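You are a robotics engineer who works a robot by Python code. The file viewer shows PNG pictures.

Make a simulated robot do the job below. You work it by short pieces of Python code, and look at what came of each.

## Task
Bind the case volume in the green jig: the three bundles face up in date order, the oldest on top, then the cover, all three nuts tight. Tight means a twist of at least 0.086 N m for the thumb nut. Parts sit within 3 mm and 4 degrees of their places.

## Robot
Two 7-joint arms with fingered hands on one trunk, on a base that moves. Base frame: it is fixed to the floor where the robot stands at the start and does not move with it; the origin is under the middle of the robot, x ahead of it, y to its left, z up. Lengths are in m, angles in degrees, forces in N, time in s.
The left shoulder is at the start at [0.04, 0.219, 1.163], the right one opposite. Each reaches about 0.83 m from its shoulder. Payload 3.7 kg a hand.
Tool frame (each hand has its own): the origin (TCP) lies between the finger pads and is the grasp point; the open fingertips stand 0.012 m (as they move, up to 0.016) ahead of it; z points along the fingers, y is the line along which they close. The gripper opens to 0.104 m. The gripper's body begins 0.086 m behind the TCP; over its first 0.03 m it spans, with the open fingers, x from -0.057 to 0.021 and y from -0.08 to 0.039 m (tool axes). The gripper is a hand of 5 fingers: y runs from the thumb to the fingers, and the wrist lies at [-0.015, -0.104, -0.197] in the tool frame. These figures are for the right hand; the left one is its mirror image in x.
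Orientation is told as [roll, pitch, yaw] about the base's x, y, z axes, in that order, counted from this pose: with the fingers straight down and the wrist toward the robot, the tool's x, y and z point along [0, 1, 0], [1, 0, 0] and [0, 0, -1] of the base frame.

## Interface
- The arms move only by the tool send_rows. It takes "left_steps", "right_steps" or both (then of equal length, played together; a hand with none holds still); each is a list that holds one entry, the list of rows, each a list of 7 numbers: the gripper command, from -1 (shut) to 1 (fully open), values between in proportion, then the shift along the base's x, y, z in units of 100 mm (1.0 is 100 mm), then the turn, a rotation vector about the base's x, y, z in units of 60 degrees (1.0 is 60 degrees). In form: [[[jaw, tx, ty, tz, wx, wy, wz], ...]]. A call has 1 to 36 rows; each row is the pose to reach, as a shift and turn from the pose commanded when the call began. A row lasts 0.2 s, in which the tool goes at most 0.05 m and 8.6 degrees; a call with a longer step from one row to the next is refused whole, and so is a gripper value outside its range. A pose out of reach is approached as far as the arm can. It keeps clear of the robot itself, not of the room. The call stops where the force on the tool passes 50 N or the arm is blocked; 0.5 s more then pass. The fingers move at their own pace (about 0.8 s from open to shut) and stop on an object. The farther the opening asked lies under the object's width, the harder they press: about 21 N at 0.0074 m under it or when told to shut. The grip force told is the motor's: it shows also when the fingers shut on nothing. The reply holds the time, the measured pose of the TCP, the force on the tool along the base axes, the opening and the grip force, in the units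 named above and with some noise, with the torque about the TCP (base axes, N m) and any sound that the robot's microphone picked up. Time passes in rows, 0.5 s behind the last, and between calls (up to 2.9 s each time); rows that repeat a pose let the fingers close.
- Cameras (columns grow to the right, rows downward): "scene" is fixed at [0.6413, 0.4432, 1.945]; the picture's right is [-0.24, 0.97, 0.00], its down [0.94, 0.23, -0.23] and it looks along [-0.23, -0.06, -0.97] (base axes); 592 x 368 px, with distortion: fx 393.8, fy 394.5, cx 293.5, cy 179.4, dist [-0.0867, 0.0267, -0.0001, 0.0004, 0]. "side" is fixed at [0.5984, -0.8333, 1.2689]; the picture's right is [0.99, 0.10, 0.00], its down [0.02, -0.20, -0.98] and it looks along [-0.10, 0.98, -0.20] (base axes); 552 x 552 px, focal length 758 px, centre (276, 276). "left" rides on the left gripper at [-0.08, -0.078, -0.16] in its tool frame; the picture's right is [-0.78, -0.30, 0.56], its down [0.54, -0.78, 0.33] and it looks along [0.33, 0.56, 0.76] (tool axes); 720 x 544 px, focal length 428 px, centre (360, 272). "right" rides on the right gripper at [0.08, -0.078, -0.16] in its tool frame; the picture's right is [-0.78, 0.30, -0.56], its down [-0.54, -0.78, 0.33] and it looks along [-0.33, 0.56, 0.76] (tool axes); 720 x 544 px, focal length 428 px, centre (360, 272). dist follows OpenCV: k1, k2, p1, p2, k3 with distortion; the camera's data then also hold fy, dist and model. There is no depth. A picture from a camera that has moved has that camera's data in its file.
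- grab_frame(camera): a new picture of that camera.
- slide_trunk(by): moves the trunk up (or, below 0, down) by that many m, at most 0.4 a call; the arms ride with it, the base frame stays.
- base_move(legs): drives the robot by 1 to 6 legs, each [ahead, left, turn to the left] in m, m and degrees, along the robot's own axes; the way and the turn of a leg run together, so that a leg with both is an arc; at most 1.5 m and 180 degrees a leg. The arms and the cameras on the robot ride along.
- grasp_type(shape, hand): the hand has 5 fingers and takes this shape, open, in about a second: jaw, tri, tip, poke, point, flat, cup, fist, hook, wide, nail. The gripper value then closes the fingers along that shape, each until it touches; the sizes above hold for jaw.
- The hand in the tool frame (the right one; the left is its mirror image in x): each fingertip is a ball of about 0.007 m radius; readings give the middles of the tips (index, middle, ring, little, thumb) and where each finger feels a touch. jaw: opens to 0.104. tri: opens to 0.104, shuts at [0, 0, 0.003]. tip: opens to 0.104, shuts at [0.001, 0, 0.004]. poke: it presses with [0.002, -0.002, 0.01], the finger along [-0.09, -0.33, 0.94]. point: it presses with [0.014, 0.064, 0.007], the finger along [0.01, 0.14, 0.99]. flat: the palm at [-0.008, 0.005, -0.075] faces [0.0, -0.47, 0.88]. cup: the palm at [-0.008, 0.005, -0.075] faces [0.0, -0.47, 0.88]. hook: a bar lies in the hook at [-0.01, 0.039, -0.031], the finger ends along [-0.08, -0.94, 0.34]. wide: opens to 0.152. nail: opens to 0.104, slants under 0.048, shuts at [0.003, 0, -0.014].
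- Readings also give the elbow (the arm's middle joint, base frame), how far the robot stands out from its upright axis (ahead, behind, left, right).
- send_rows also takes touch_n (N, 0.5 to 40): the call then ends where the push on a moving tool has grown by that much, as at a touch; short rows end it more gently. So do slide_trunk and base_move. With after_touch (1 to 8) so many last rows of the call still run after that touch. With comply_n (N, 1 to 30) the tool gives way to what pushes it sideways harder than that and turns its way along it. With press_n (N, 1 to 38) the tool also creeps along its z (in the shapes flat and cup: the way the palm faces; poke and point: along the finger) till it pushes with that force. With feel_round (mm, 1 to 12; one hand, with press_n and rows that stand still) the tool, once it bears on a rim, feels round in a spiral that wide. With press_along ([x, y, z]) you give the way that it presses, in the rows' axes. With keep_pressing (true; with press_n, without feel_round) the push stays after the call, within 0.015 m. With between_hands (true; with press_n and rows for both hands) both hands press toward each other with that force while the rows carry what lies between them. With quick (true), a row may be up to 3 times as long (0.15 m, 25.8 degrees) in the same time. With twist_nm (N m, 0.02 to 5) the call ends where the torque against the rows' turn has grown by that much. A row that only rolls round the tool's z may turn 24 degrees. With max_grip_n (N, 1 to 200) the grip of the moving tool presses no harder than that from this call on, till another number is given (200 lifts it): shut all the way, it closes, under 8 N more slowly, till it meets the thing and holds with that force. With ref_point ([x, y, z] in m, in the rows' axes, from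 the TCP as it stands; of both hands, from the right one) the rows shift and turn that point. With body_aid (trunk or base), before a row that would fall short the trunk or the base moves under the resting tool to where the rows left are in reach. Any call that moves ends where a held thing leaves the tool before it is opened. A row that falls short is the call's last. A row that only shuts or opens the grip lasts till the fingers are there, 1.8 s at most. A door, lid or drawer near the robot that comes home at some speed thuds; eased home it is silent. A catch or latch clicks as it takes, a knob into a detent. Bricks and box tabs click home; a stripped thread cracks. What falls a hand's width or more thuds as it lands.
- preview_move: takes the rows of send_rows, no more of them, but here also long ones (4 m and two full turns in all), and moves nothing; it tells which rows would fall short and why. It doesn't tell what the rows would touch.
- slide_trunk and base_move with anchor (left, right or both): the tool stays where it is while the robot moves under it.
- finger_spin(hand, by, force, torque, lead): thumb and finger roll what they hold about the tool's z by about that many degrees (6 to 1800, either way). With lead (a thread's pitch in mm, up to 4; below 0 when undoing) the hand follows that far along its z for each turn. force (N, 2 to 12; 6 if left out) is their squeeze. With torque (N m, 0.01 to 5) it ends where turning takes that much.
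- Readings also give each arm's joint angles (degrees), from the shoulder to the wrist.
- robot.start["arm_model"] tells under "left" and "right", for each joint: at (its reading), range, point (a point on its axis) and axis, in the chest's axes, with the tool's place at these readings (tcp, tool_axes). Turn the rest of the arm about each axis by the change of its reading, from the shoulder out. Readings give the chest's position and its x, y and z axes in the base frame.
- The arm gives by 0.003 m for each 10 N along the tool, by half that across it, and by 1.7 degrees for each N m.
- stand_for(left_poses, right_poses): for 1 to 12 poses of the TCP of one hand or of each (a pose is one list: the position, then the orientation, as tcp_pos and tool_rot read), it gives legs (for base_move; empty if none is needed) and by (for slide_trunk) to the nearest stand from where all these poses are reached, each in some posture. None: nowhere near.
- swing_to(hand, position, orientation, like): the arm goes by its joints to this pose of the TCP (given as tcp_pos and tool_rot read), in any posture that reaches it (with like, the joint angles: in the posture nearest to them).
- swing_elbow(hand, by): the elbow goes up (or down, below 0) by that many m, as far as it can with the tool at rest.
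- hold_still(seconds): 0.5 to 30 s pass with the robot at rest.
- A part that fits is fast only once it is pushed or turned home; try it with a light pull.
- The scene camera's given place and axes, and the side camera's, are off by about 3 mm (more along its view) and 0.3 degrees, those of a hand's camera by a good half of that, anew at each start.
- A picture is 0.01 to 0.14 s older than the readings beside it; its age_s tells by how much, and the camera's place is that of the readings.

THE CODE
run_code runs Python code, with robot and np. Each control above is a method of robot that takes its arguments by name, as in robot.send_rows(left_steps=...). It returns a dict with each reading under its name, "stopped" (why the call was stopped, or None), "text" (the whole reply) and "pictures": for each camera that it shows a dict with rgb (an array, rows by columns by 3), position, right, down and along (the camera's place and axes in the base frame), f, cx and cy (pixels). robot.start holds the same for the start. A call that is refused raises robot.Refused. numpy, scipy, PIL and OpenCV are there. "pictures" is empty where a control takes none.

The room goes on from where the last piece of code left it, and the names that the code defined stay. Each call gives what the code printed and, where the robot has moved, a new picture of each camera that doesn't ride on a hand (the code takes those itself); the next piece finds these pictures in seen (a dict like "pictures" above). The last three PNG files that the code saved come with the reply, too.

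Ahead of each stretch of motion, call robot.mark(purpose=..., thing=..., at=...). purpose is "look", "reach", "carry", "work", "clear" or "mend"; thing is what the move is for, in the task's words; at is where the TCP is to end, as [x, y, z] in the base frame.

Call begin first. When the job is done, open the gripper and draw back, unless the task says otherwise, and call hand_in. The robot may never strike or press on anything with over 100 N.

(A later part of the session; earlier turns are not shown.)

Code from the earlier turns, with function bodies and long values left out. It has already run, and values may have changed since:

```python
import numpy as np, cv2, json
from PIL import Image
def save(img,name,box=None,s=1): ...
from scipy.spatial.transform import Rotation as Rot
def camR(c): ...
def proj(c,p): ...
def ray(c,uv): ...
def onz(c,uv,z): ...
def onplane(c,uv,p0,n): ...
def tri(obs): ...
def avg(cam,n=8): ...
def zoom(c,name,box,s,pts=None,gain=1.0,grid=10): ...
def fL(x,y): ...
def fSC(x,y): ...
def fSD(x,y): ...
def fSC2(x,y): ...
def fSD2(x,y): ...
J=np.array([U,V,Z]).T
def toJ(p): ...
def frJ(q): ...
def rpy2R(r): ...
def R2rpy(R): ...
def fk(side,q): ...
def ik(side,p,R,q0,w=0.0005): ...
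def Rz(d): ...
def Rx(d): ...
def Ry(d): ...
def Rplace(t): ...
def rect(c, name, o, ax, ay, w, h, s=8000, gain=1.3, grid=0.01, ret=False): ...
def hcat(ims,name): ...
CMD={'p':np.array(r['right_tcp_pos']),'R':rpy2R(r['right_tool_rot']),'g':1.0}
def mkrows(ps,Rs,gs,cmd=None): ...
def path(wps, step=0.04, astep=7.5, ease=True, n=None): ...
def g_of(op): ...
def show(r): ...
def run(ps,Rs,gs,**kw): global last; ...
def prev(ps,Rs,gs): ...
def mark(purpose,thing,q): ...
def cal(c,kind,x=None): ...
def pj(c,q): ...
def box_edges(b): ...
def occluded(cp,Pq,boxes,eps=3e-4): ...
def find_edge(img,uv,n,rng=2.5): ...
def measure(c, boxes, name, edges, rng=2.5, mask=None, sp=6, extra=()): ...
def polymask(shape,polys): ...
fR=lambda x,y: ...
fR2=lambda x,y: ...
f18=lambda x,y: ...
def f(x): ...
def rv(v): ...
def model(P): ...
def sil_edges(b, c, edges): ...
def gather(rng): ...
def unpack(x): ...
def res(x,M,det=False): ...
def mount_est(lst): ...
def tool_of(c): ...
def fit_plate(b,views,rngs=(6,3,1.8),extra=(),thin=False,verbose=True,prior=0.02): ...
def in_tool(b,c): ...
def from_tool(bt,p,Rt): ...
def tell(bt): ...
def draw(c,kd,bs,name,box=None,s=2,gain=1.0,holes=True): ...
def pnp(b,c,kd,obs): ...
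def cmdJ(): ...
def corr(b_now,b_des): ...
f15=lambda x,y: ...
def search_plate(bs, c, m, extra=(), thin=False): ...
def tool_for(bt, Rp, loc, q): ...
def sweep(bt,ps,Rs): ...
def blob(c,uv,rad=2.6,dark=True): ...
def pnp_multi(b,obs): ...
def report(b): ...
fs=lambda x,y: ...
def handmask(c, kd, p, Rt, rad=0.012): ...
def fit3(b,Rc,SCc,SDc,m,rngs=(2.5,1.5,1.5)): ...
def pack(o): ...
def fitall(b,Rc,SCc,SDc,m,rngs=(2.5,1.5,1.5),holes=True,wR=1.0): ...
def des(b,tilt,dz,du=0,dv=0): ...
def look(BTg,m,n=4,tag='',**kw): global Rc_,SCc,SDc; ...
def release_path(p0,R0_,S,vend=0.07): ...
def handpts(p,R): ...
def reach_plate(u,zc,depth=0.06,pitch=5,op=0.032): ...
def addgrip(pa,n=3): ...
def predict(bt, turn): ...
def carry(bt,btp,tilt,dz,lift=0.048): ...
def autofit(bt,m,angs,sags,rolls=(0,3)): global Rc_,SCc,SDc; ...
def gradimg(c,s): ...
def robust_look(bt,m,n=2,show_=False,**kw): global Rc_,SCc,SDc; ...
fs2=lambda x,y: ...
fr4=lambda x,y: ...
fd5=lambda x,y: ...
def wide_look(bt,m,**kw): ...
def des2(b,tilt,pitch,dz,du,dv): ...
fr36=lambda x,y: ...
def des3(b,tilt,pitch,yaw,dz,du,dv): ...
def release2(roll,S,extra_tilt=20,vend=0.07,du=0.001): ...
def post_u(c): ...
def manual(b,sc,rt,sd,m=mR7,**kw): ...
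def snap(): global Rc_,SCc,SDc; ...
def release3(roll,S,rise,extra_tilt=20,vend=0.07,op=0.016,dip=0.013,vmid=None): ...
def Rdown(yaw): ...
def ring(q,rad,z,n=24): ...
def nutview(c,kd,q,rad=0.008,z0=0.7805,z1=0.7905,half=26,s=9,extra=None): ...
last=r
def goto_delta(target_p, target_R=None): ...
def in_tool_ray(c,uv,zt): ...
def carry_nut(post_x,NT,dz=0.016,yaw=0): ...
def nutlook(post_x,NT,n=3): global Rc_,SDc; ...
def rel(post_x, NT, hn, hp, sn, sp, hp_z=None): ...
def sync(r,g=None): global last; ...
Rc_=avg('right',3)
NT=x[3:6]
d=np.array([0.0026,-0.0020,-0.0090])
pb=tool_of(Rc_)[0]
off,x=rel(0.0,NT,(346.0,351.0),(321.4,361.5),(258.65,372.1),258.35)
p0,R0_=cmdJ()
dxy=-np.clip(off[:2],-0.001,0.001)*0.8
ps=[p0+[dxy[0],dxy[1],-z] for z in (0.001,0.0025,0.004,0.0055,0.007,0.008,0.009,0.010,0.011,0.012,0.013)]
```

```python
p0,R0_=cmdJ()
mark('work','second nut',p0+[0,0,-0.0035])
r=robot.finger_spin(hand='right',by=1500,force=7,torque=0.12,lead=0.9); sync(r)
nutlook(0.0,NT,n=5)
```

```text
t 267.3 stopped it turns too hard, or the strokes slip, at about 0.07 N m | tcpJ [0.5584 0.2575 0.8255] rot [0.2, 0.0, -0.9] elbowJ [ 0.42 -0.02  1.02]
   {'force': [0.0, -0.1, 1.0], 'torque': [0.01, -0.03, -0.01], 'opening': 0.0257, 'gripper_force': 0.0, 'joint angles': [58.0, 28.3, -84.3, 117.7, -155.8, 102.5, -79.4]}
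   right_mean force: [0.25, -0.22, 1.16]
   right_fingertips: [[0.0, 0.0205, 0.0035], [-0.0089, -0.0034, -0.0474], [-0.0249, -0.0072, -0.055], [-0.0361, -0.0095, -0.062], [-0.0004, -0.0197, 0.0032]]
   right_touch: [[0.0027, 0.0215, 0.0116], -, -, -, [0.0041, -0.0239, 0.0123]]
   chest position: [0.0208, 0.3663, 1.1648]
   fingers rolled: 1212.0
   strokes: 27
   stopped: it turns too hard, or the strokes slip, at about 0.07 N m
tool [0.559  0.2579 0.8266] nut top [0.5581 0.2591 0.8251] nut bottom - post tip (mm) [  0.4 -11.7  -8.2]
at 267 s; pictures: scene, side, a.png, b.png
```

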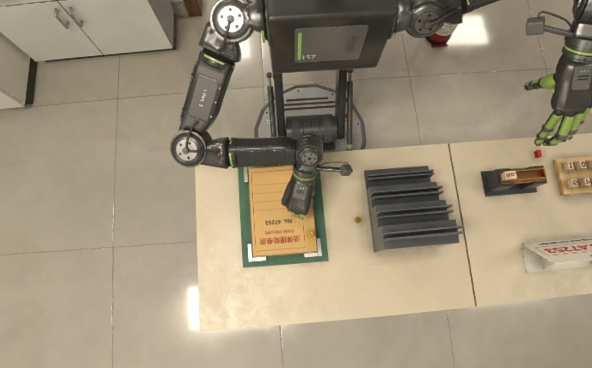

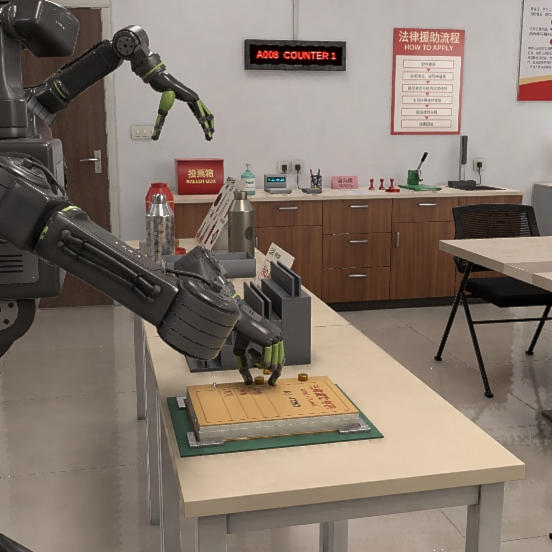

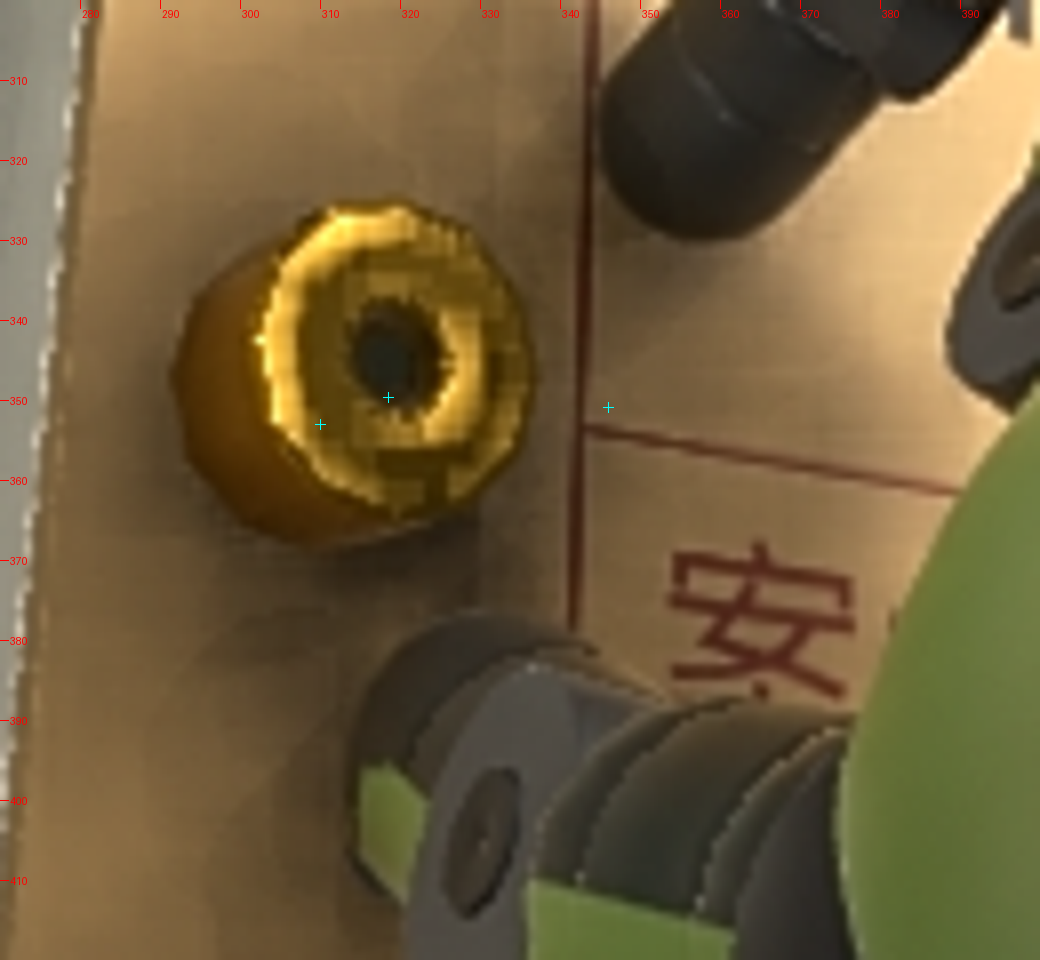

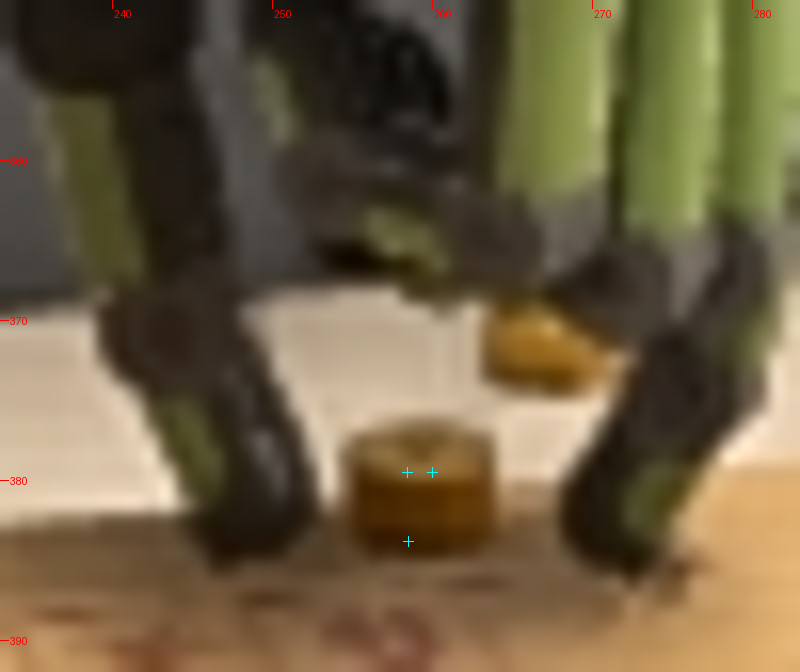

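```python
print(last['text'])
S_=avg('scene',8); SDc=avg('side',8)
zoom(S_,'a.png',(230,145,345,275),8,gain=1.0)
Image.fromarray(Rc_['rgb']).save('b.png')
zoom(SDc,'c.png',(160,355,400,465),5)
print(post_u(SDc))
```

```text
t: 267.3
left_tcp_pos: [0.2268, 0.8354, 1.239]
left_tool_rot: [-0.1, 0.0, 18.0]
left_force: [0.7, 0.5, -0.1]
left_mean force: [-0.05, 0.1, -0.06]
left_torque: [-0.02, 0.0, 0.01]
left_opening: 0.1034
left_gripper_force: 0.0
left_shape: jaw
left_fingertips: [[-0.0065, 0.0577, 0.0029], [0.0115, 0.0592, 0.0038], [0.028, 0.0594, 0.0005], [0.0429, 0.0571, -0.0184], [0.0008, -0.0593, 0.0019]]
left_joint angles: [21.8, 112.2, 19.3, 110.7, 111.1, -85.2, 26.4]
left_elbow: [-0.1248, 0.855, 1.2896]
right_tcp_pos: [0.4478, 0.4214, 0.8255]
right_tool_rot: [0.2, 0.0, -0.9]
right_force: [0.0, -0.1, 1.0]
right_mean force: [0.25, -0.22, 1.16]
right_torque: [0.01, -0.03, -0.01]
right_opening: 0.0257
right_gripper_force: 0.0
right_shape: tip
right_fingertips: [[0.0, 0.0205, 0.0035], [-0.0089, -0.0034, -0.0474], [-0.0249, -0.0072, -0.055], [-0.0361, -0.0095, -0.062], [-0.0004, -0.0197, 0.0032]]
right_touch: [[0.0027, 0.0215, 0.0116], -, -, -, [0.0041, -0.0239, 0.0123]]
right_joint angles: [58.0, 28.3, -84.3, 117.7, -155.8, 102.5, -79.4]
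right_elbow: [0.402, 0.1175, 1.0162]
trunk travel left (down, up): [-0.402, 0.07]
robot x, y, heading: [0.0213, 0.3662, 18.1]
stands out: [0.471, 0.343, 0.587, 0.412]
chest position: [0.0208, 0.3663, 1.1648]
chest axes: [[0.9509, 0.3096, -0.0008], [-0.3096, 0.9509, -0.0014], [0.0004, 0.0016, 1.0]]
fingers rolled: 1212.0
strokes: 27
stopped: it turns too hard, or the strokes slip, at about 0.07 N m
[ 1.4342 -5.6575 -2.379 ]
at 267 s; pictures: a.png, b.png, c.png
```

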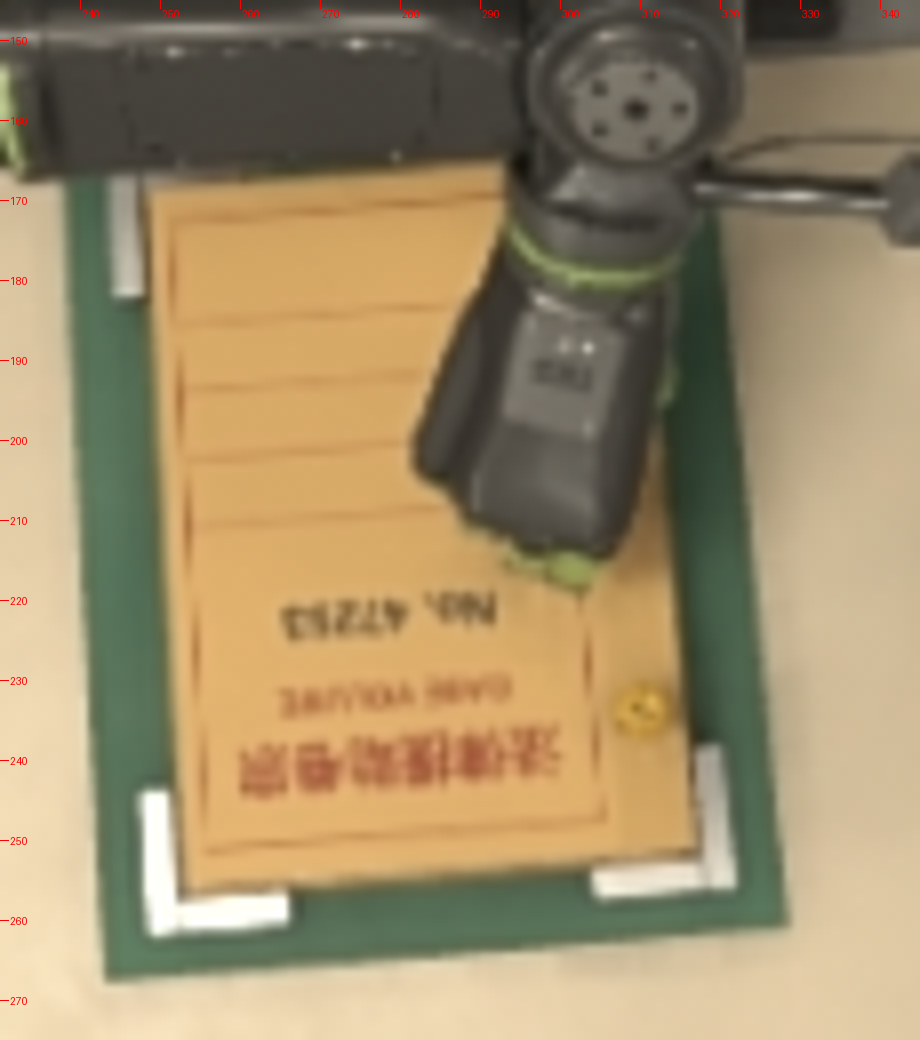

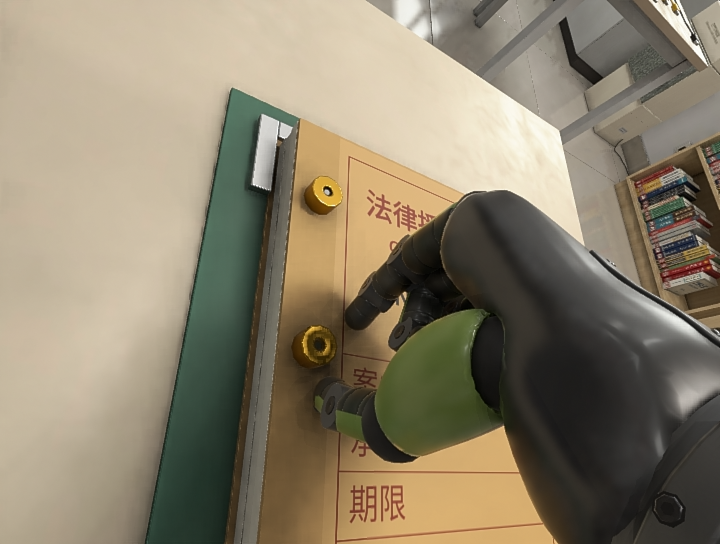

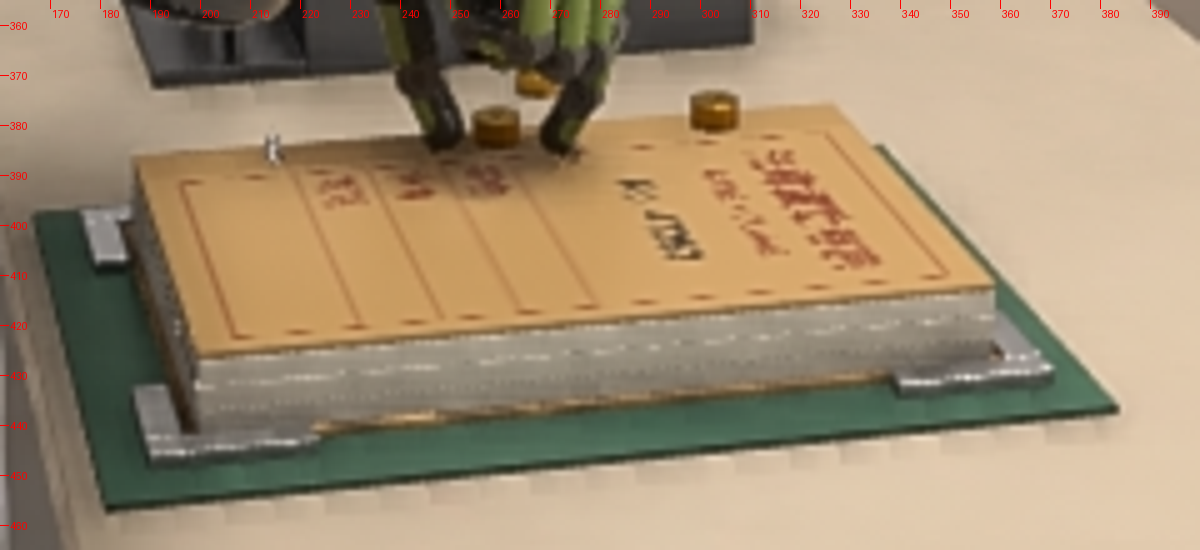

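```python
Rc_=avg('right',5); p,Rt=tool_of(Rc_)
nt=in_tool_ray(Rc_,(319.7,344.7),0.0016); print('nut in tool',nt)
d=Rt@np.array([nt[0]-0.0001,nt[1]+0.0008,0]); d[2]=0.0005; print(d)
p0,R0_=cmdJ(); g=g_of(0.0262)
mark('mend','second nut',p0+d)
ps=[p0+[0,0,0.0012]+d*[0.2,0.2,0],p0+[0,0,0.0012]+d*[0.7,0.7,0],p0+d,p0+d,p0+d]
r=run(ps,[R0_]*5,[CMD['g']]*5)
Rc_=avg('right',5); SDc=avg('side',5); p,Rt=tool_of(Rc_); print(p)
zoom(Rc_,'a.png',(290,300,400,410),8,pts=pj(cal(Rc_,'right'),[p+Rt@[0,-0.0008,0.002]]),gain=1.2)
zoom(SDc,'b.png',(234,352,284,394),16,gain=1.2)
```

```text
nut in tool [ 0.0137 -0.005   0.0016]
[0.0006 0.0142 0.0005]
t 268.4 stopped None | tcpJ [0.5589 0.2724 0.8281] rot [0.2, 0.0, -0.9] elbowJ [ 0.43 -0.    1.03]
   {'force': [0.2, 0.8, 0.0], 'torque': [-0.01, 0.02, 0.01], 'opening': 0.024, 'gripper_force': 0.2, 'joint angles': [61.7, 25.8, -88.4, 116.1, -153.4, 102.1, -75.6]}
   right_mean force: [-0.08, -0.28, 0.08]
   right_fingertips: [[0.0005, 0.0188, 0.003], [-0.0089, -0.0034, -0.0474], [-0.0249, -0.0072, -0.055], [-0.0361, -0.0095, -0.062], [-0.0004, -0.0197, 0.0032]]
   right joints allow a turn about the tool's z of: [270.0, -80.0]
   chest position: [0.0213, 0.3673, 1.1648]
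[0.5594 0.2724 0.8266]
at 268 s; pictures: scene, side, a.png, b.png
```

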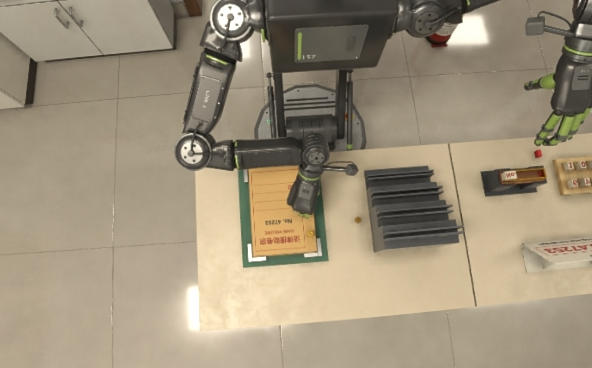

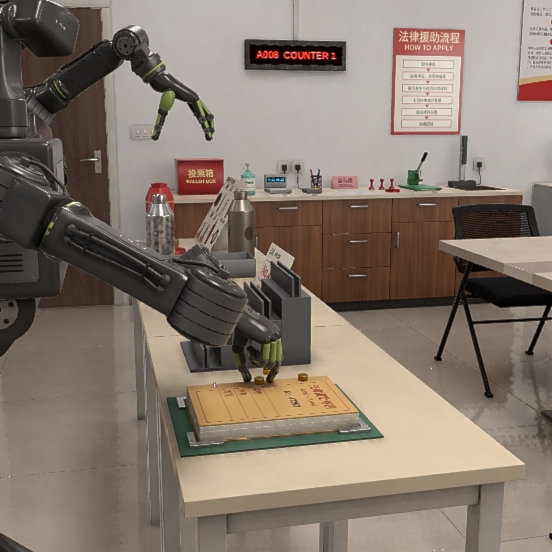

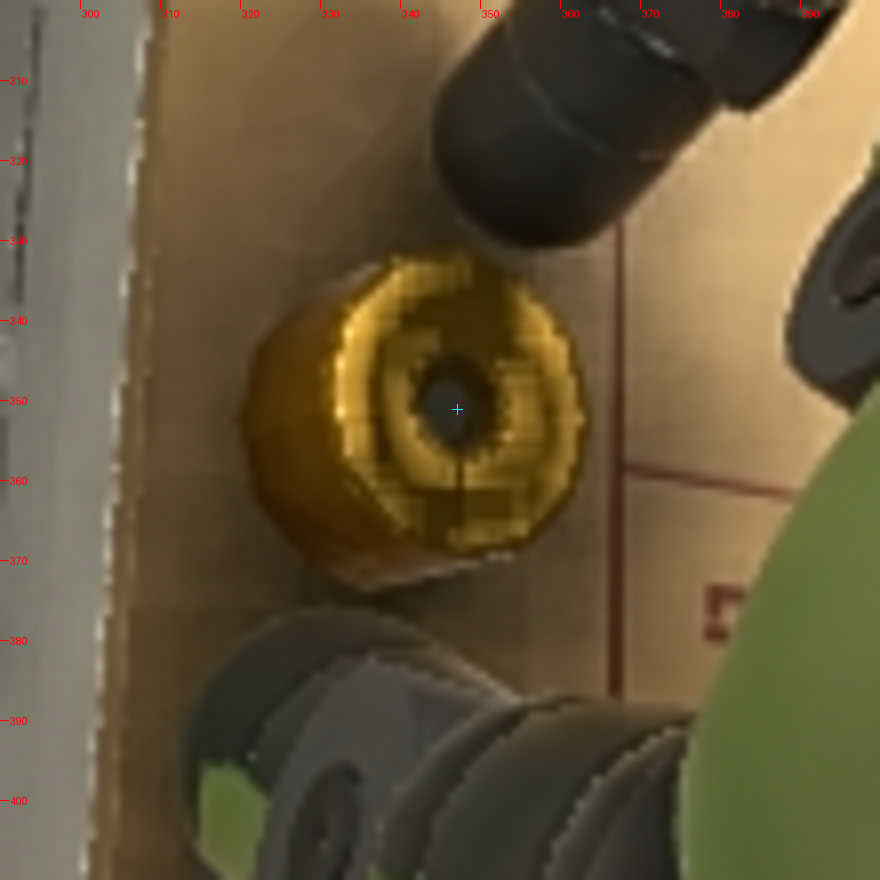

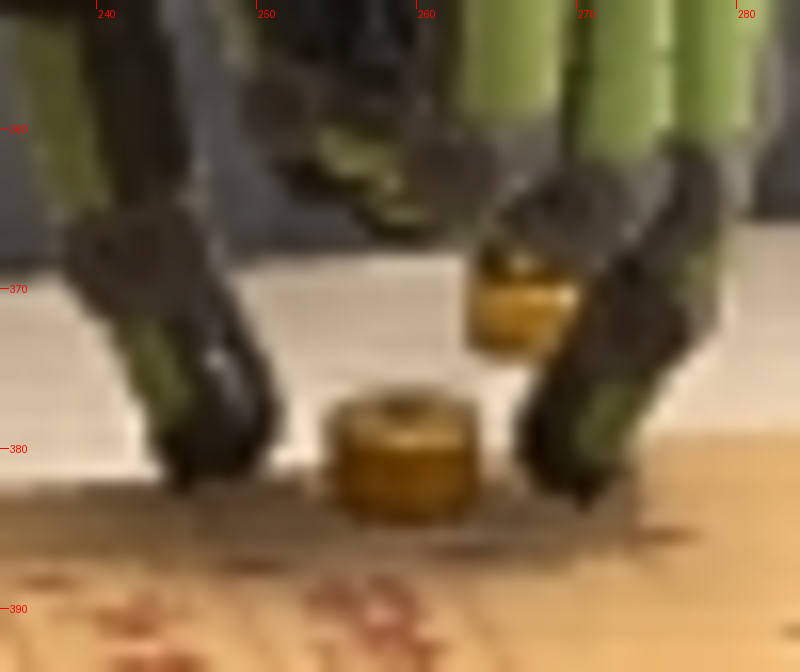

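```python
def ft(n=40):
    rs=[robot.grab_frame(camera='scene') for _ in range(n)]
    F=np.array([x['right_force'] for x in rs]); T=np.array([x['right_torque'] for x in rs])
    return F.mean(0)@J,T.mean(0)@J,T.std(0)
print('free',ft())
p0,R0_=cmdJ()
mark('work','second nut',p0)
r=run([p0]*3,[R0_]*3,[-1]*3,max_grip_n=16)
print('held',ft())
Rc_=avg('right',5); SDc=avg('side',5); p,Rt=tool_of(Rc_); print(p)
zoom(Rc_,'a.png',(290,300,400,410),8,pts=pj(cal(Rc_,'right'),[p+Rt@[0,-0.0008,0.002]]),gain=1.2)
zoom(SDc,'b.png',(234,352,284,394),16,gain=1.2)
```

```text
Traceback (most recent call last):
  File "code91", line 5, in <module>
    print('free',ft())
                 ~~^^
  File "code91", line 3, in ft
    F=np.array([x['right_force'] for x in rs]); T=np.array([x['right_torque'] for x in rs])
                ~^^^^^^^^^^^^^^^
KeyError: 'right_force'
at 268 s; pictures: none, as the robot has not moved
```

```python
print(robot.grab_frame(camera='scene').keys())
p0,R0_=cmdJ()
mark('work','second nut',p0)
r=run([p0]*3,[R0_]*3,[-1]*3,max_grip_n=16)
Rc_=avg('right',5); SDc=avg('side',5); p,Rt=tool_of(Rc_); print(p)
zoom(Rc_,'a.png',(290,300,400,410),8,pts=pj(cal(Rc_,'right'),[p+Rt@[0,-0.0008,0.002]]),gain=1.2)
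zoom(SDc,'b.png',(234,352,284,394),16,gain=1.2)
```

```text
dict_keys(['stopped', 'text', 'taken', 'pictures'])
t 270.1 stopped None | tcpJ [0.5586 0.2718 0.8254] rot [0.2, 0.1, -1.2] elbowJ [ 0.43 -0.    1.03]
   {'force': [2.5, -0.9, -0.8], 'torque': [-0.04, -0.05, -0.02], 'opening': 0.0124, 'gripper_force': 15.8, 'joint angles': [61.7, 25.7, -88.4, 115.9, -153.4, 102.1, -75.7]}
   right_mean force: [0.7, -0.11, 0.52]
   right_fingertips: [[0.0015, 0.0133, 0.0026], [-0.0088, -0.003, -0.0553], [-0.025, -0.0057, -0.0632], [-0.0352, -0.0076, -0.0679], [-0.001, -0.0132, 0.0029]]
   right_touch: [[0.0009, 0.0088, 0.0038], -, -, -, [-0.0012, -0.0084, 0.0026]]
   right joints allow a turn about the tool's z of: [270.0, -80.0]
   chest position: [0.0216, 0.3672, 1.1648]
[0.5599 0.2727 0.827 ]
at 270 s; pictures: scene, side, a.png, b.png
```

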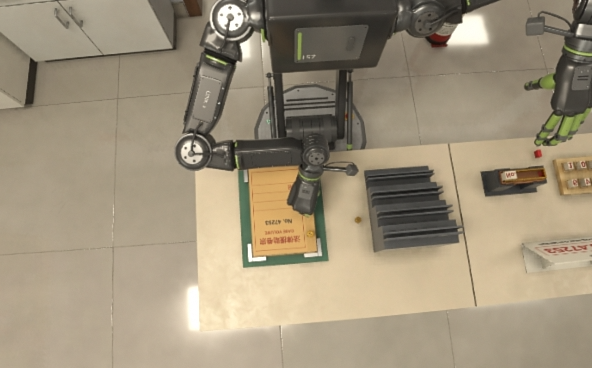

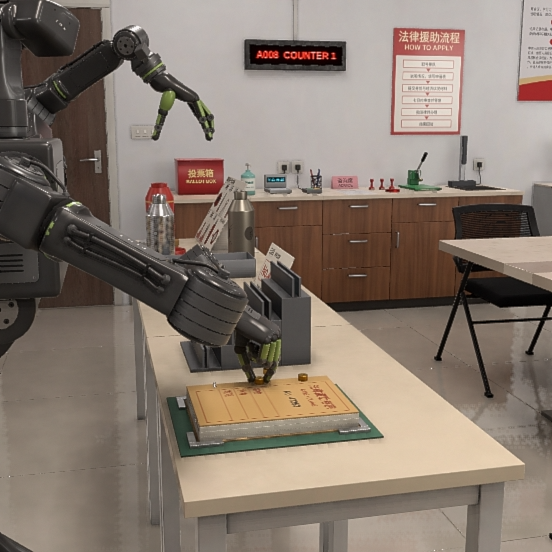

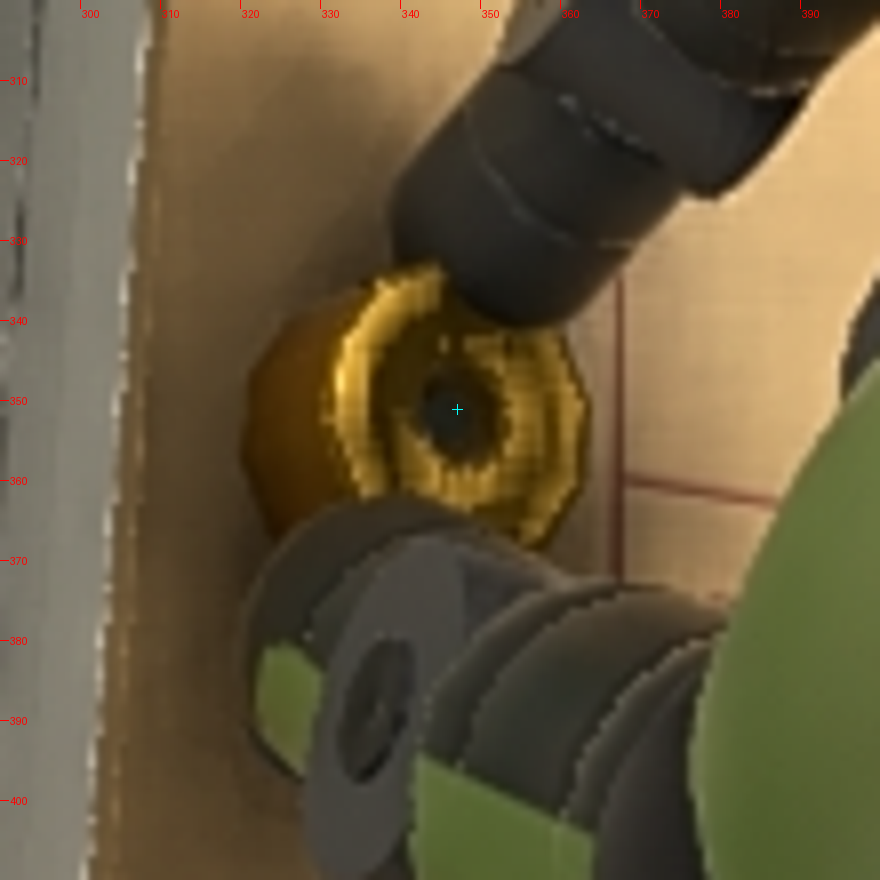

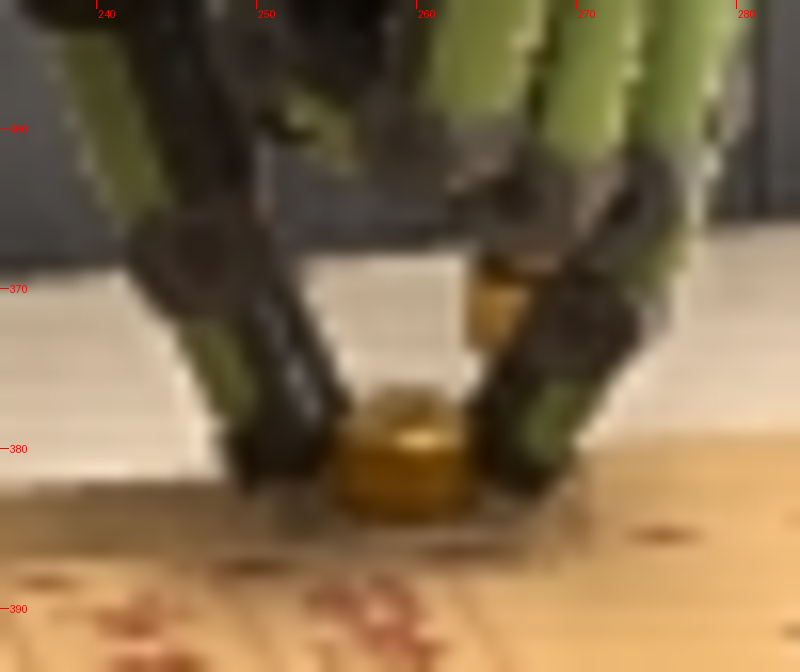

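```python
def twist(n=14,da=3.0,nm=0.12,ctr=(0,-0.0008)):
    p0,R0_=cmdJ(); c=p0+R0_@[ctr[0],ctr[1],0]
    Rs=[Rot.from_euler('z',-da*(i+1),degrees=True).as_matrix()@R0_ for i in range(n)]
    ps=[c-R@[ctr[0],ctr[1],0] for R in Rs]
    return run(ps,Rs,[-1]*n,twist_nm=nm)
r=twist()
Rc_=avg('right',5); SDc=avg('side',5); p,Rt=tool_of(Rc_); print(p)
zoom(Rc_,'a.png',(290,300,400,410),8,pts=pj(cal(Rc_,'right'),[p+Rt@[0,-0.0008,0.002]]),gain=1.2)
zoom(SDc,'b.png',(160,355,400,465),5)
```

```text
t 273.4 stopped None | tcpJ [0.5597 0.272  0.8255] rot [0.2, -0.1, -43.0] elbowJ [0.47 0.07 1.08]
   {'force': [-1.0, 2.0, 1.3], 'torque': [0.01, -0.04, 0.04], 'opening': 0.0106, 'gripper_force': 15.9, 'joint angles': [75.4, 12.8, -100.2, 100.6, -124.9, 112.2, -30.2]}
   right_fingertips: [[0.0009, 0.0119, 0.0042], [-0.0094, -0.0017, -0.0588], [-0.0253, -0.0041, -0.0661], [-0.0364, -0.0057, -0.0695], [0.0005, -0.014, 0.0028]]
   right_touch: [[0.0017, 0.0099, 0.0054], -, -, -, [-0.0002, -0.0087, 0.0027]]
   right joints allow a turn about the tool's z of: [230.0, -130.0]
   chest position: [0.021, 0.3679, 1.1641]
[0.5607 0.2703 0.8266]
at 273 s; pictures: scene, side, a.png, b.png
```

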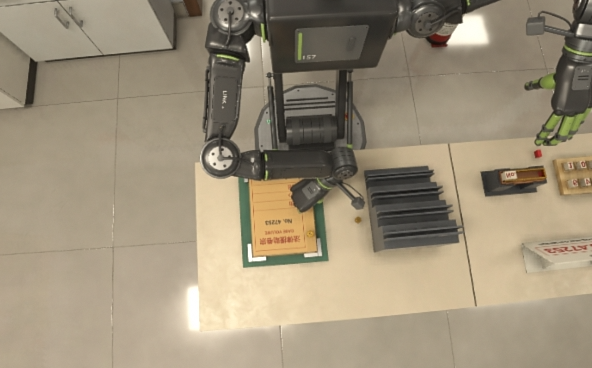

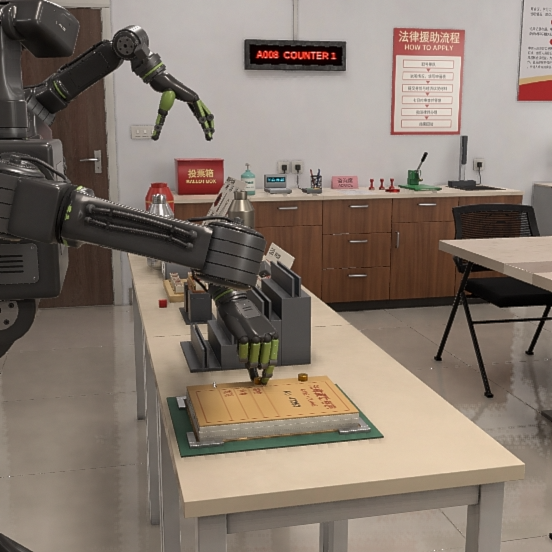

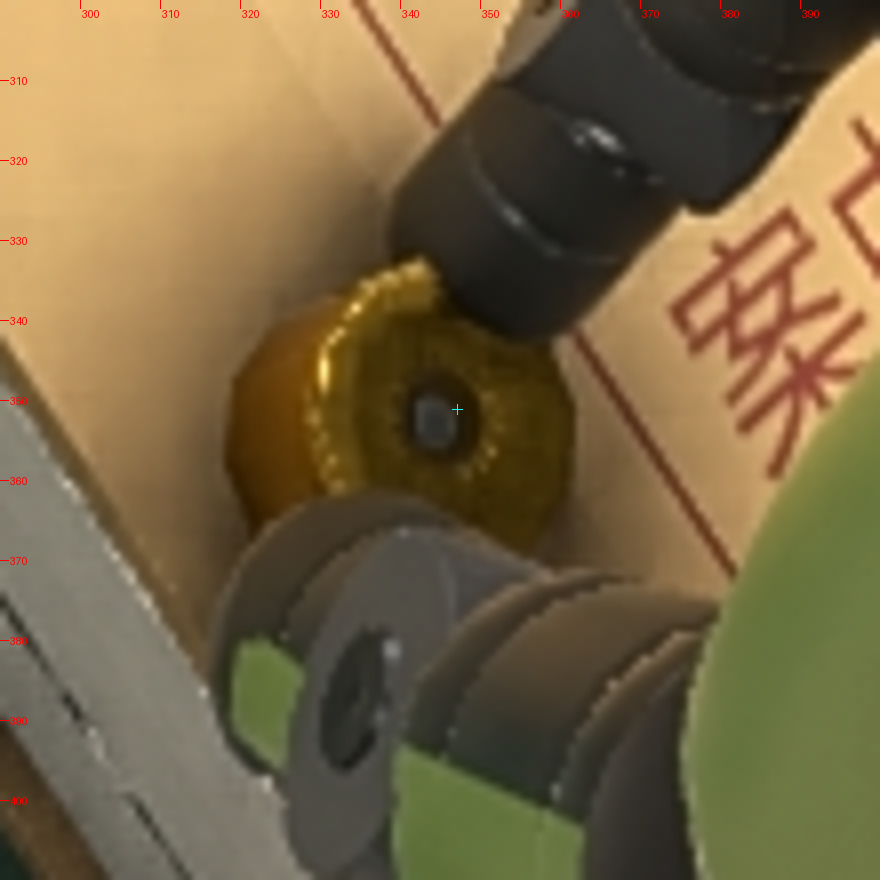

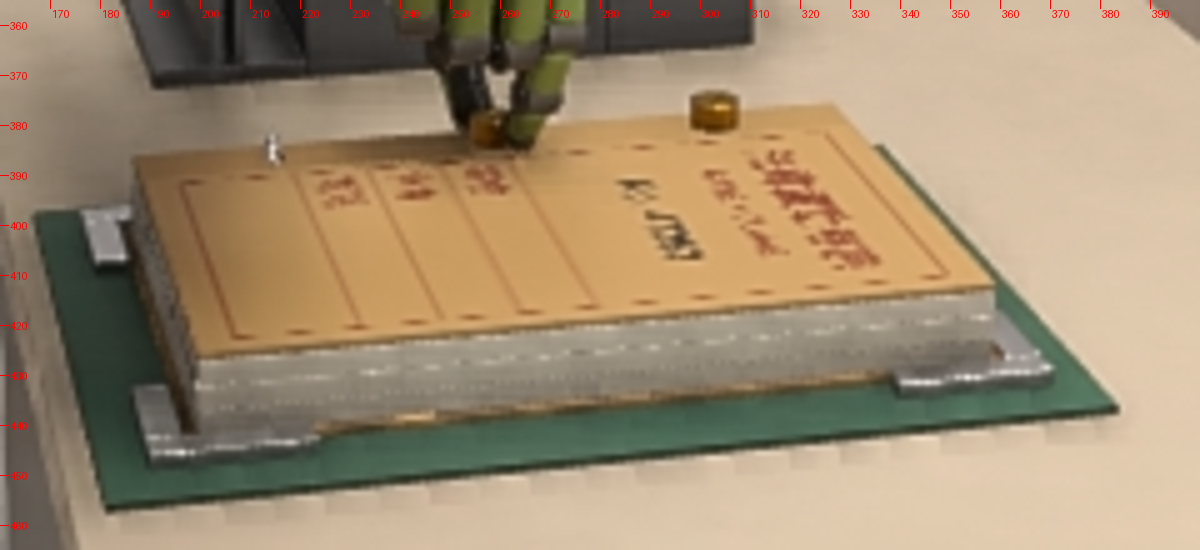

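```python
p0,R0_=cmdJ(); ctr=(0.0006,-0.0008); c=p0+R0_@[ctr[0],ctr[1],0]
Rs=[Rot.from_euler('z',-3*(i+1),degrees=True).as_matrix()@R0_ for i in range(20)]
ps=[c-R@[ctr[0],ctr[1],0] for R in Rs]
print(robot.preview_move(right_steps=[mkrows(ps,Rs,[-1]*20)])['text'])
print('rack top est', toJ(tri([(cal(SDc,'side'),(277,258)),(cal(S_,'scene'),(376,226))])) if False else '')
for z in (0.90,0.93,0.96,0.99): print(z,pj(cal(SDc,'side'),[0.66,0.46,z]))
```

```text
every row is in reach
right fingertips at the last pose, as now bent (base frame): [[0.442, 0.423, 0.822], [0.435, 0.44, 0.885], [0.419, 0.445, 0.892], [0.409, 0.45, 0.896], [0.447, 0.449, 0.823]]
rack top est 
0.9 [[289.0019 308.0338]]
0.93 [[289.0459 293.5751]]
0.96 [[289.0904 279.0015]]
0.99 [[289.1351 264.3117]]
at 273 s; pictures: scene, side
```

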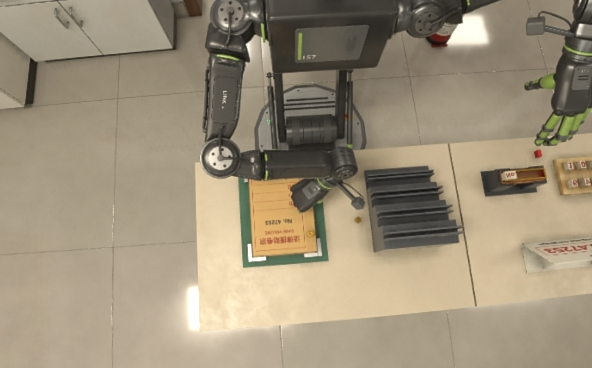

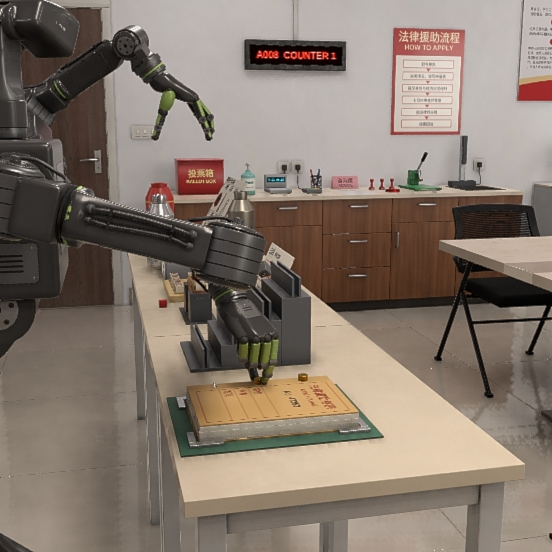

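```python
r=twist(n=18,da=3.0,nm=0.09,ctr=(0.0006,-0.0008))
Rc_=avg('right',5); SDc=avg('side',5); p,Rt=tool_of(Rc_); print(p)
zoom(Rc_,'a.png',(290,300,400,410),8,pts=pj(cal(Rc_,'right'),[p+Rt@[0,-0.0008,0.002]]),gain=1.2)
zoom(SDc,'b.png',(160,355,400,465),5)
```

```text
t 277.5 stopped None | tcpJ [0.5582 0.2727 0.8262] rot [0.2, -0.4, -97.1] elbowJ [0.49 0.12 1.13]
   {'force': [-1.9, 1.0, 0.6], 'torque': [-0.05, -0.01, 0.04], 'opening': 0.01, 'gripper_force': 15.9, 'joint angles': [84.4, 3.4, -110.0, 75.7, -85.4, 105.9, 8.3]}
   right_fingertips: [[0.0028, 0.0116, 0.0041], [-0.0094, -0.0017, -0.0588], [-0.0253, -0.0041, -0.0661], [-0.0364, -0.0057, -0.0695], [0.0025, -0.0124, 0.0026]]
   right_touch: [[0.0033, 0.0082, 0.0044], -, -, -, [0.002, -0.0086, 0.0026]]
   right joints allow a turn about the tool's z of: [170.0, -180.0]
   chest position: [0.0221, 0.3684, 1.1663]
[0.5589 0.2724 0.8266]
at 278 s; pictures: scene, side, a.png, b.png
```

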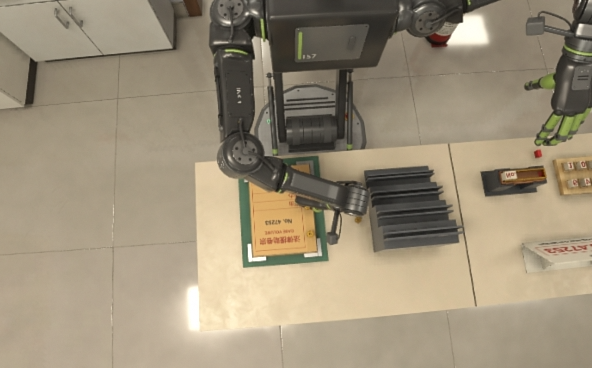

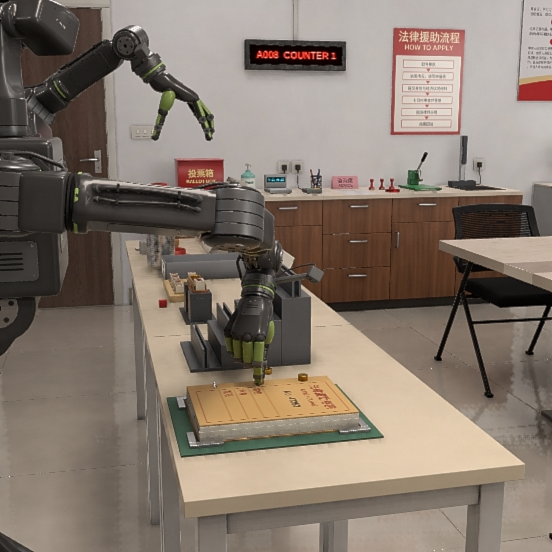

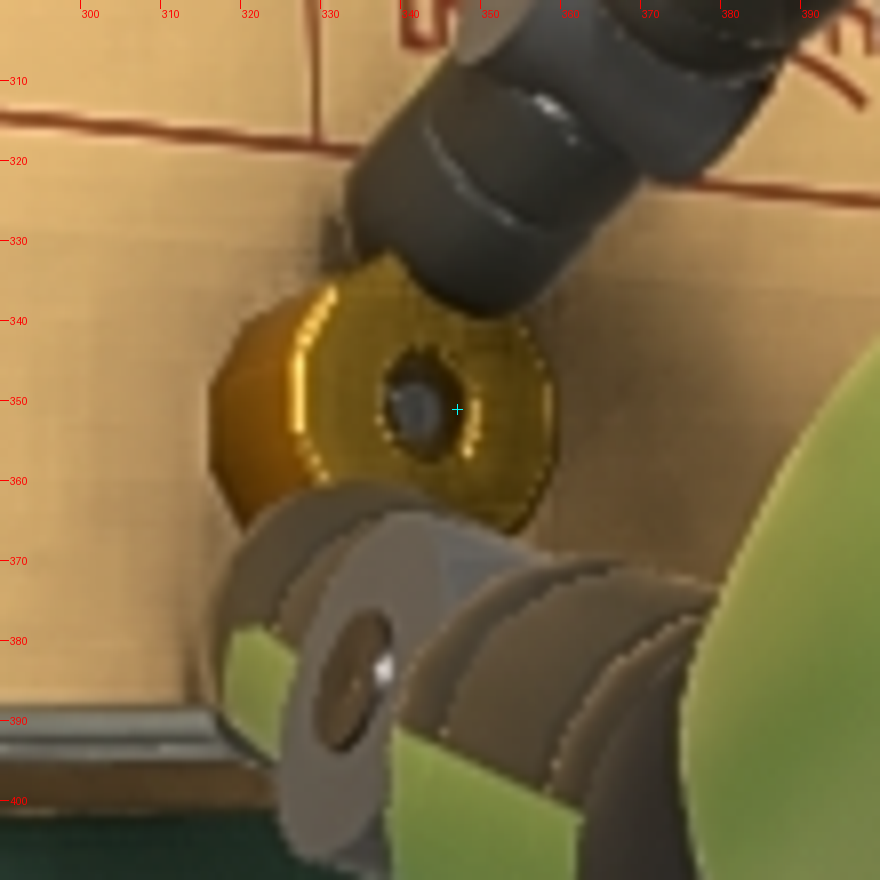

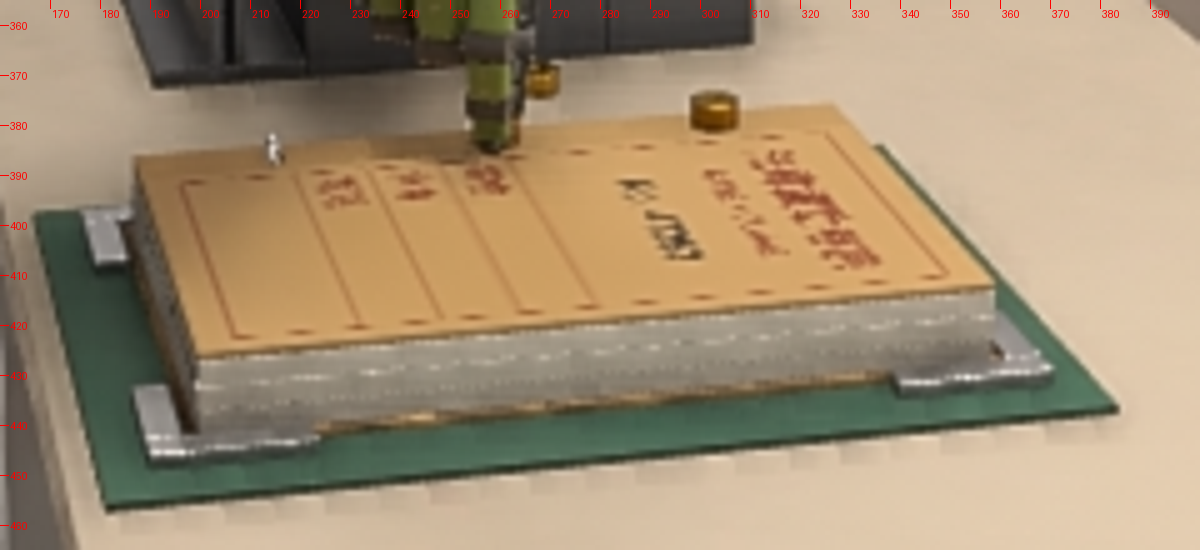

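```python
p0,R0_=cmdJ()
nt=in_tool_ray(Rc_,(342.9,350.6),0.0018); print(nt)
d=R0_@np.array([nt[0]-0.0002,nt[1]+0.0006,0]); d[2]=0
r=run([p0+d]*2,[R0_]*2,[-1]*2)
Rc_=avg('right',4); p,Rt=tool_of(Rc_); print(p)
zoom(Rc_,'a.png',(290,300,400,410),8,pts=pj(cal(Rc_,'right'),[p+Rt@[0,-0.0008,0.002]]),gain=1.2)
```

```text
[ 0.0022 -0.0017  0.0018]
t 278.4 stopped None | tcpJ [0.5615 0.2712 0.8292] rot [0.4, -0.4, -97.3] elbowJ [0.49 0.12 1.13]
   {'force': [-0.2, -0.8, 6.3], 'torque': [0.01, -0.07, -0.01], 'opening': 0.007, 'gripper_force': 16.0, 'joint angles': [84.8, 3.6, -109.8, 75.5, -85.3, 106.3, 8.1]}
   right_fingertips: [[0.0024, 0.0073, 0.0032], [-0.0094, -0.0017, -0.0588], [-0.0253, -0.0041, -0.0661], [-0.0364, -0.0057, -0.0695], [0.0019, -0.0081, 0.0019]]
   right_touch: [[-0.0015, 0.0069, 0.0091], -, -, -, [-0.0024, -0.0076, 0.0087]]
   right joints allow a turn about the tool's z of: [170.0, -180.0]
   chest position: [0.0201, 0.368, 1.1675]
[0.5611 0.2707 0.8306]
at 279 s; pictures: scene, side, a.png
```

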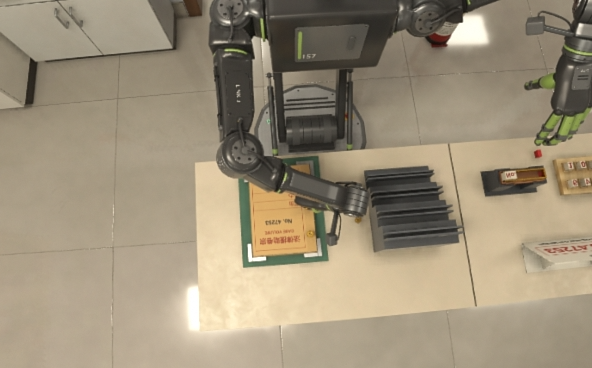

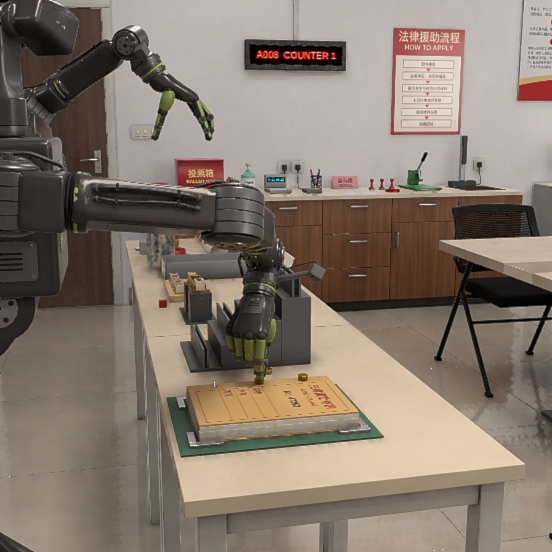

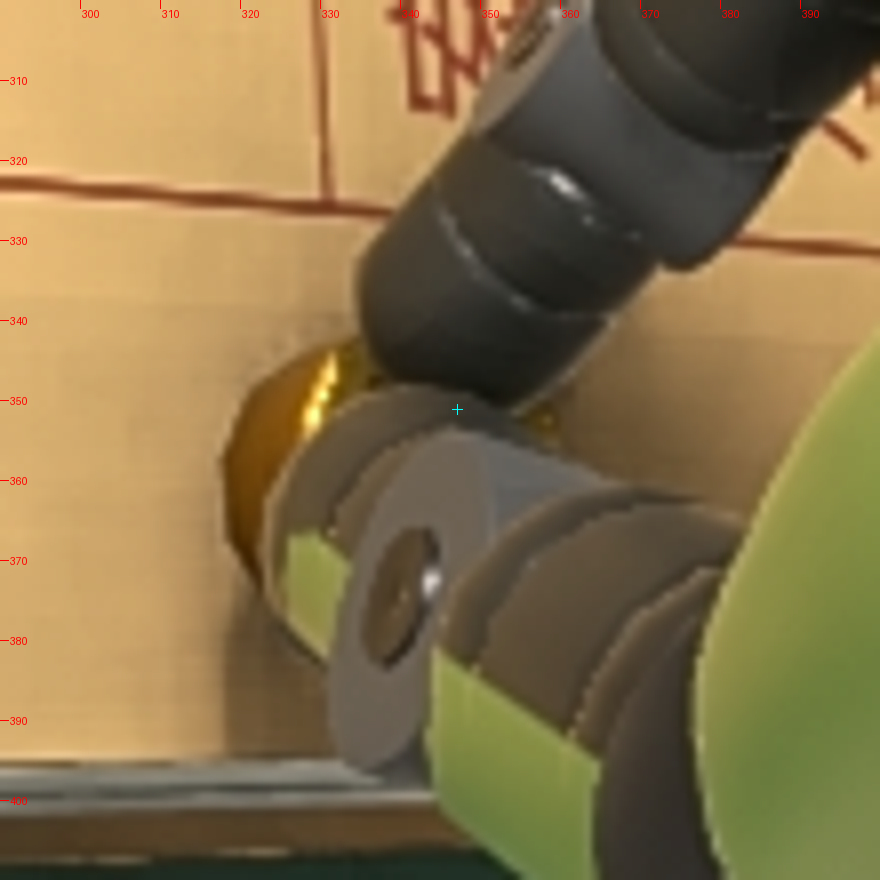

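```python
p0,R0_=cmdJ(); g=g_of(0.027)
mark('mend','second nut',p0)
r=run([p0+[0,0,0.0005]]*2+[p0]*2,[R0_]*4,[g]*4)
Rc_=avg('right',4); SDc=avg('side',5); p,Rt=tool_of(Rc_); print(p)
zoom(Rc_,'a.png',(290,300,400,410),8,pts=pj(cal(Rc_,'right'),[p+Rt@[0,-0.0008,0.002]]),gain=1.2)
zoom(SDc,'b.png',(234,352,314,394),12,gain=1.2)
```

```text
t 281.5 stopped None | tcpJ [0.5602 0.2727 0.8269] rot [0.4, -0.1, -96.9] elbowJ [0.49 0.12 1.13]
   {'force': [0.8, 0.4, 0.1], 'torque': [0.02, -0.02, -0.01], 'opening': 0.0272, 'gripper_force': 0.1, 'joint angles': [84.4, 3.4, -110.0, 75.5, -85.8, 105.7, 8.0]}
   right_fingertips: [[-0.0003, 0.0212, 0.0037], [-0.0083, -0.0039, -0.0475], [-0.0247, -0.0064, -0.0547], [-0.0368, -0.0086, -0.0613], [-0.0003, -0.0219, 0.0032]]
   right joints allow a turn about the tool's z of: [170.0, -180.0]
   chest position: [0.0214, 0.3679, 1.1662]
[0.5611 0.2724 0.8272]
at 282 s; pictures: scene, side, a.png, b.png
```

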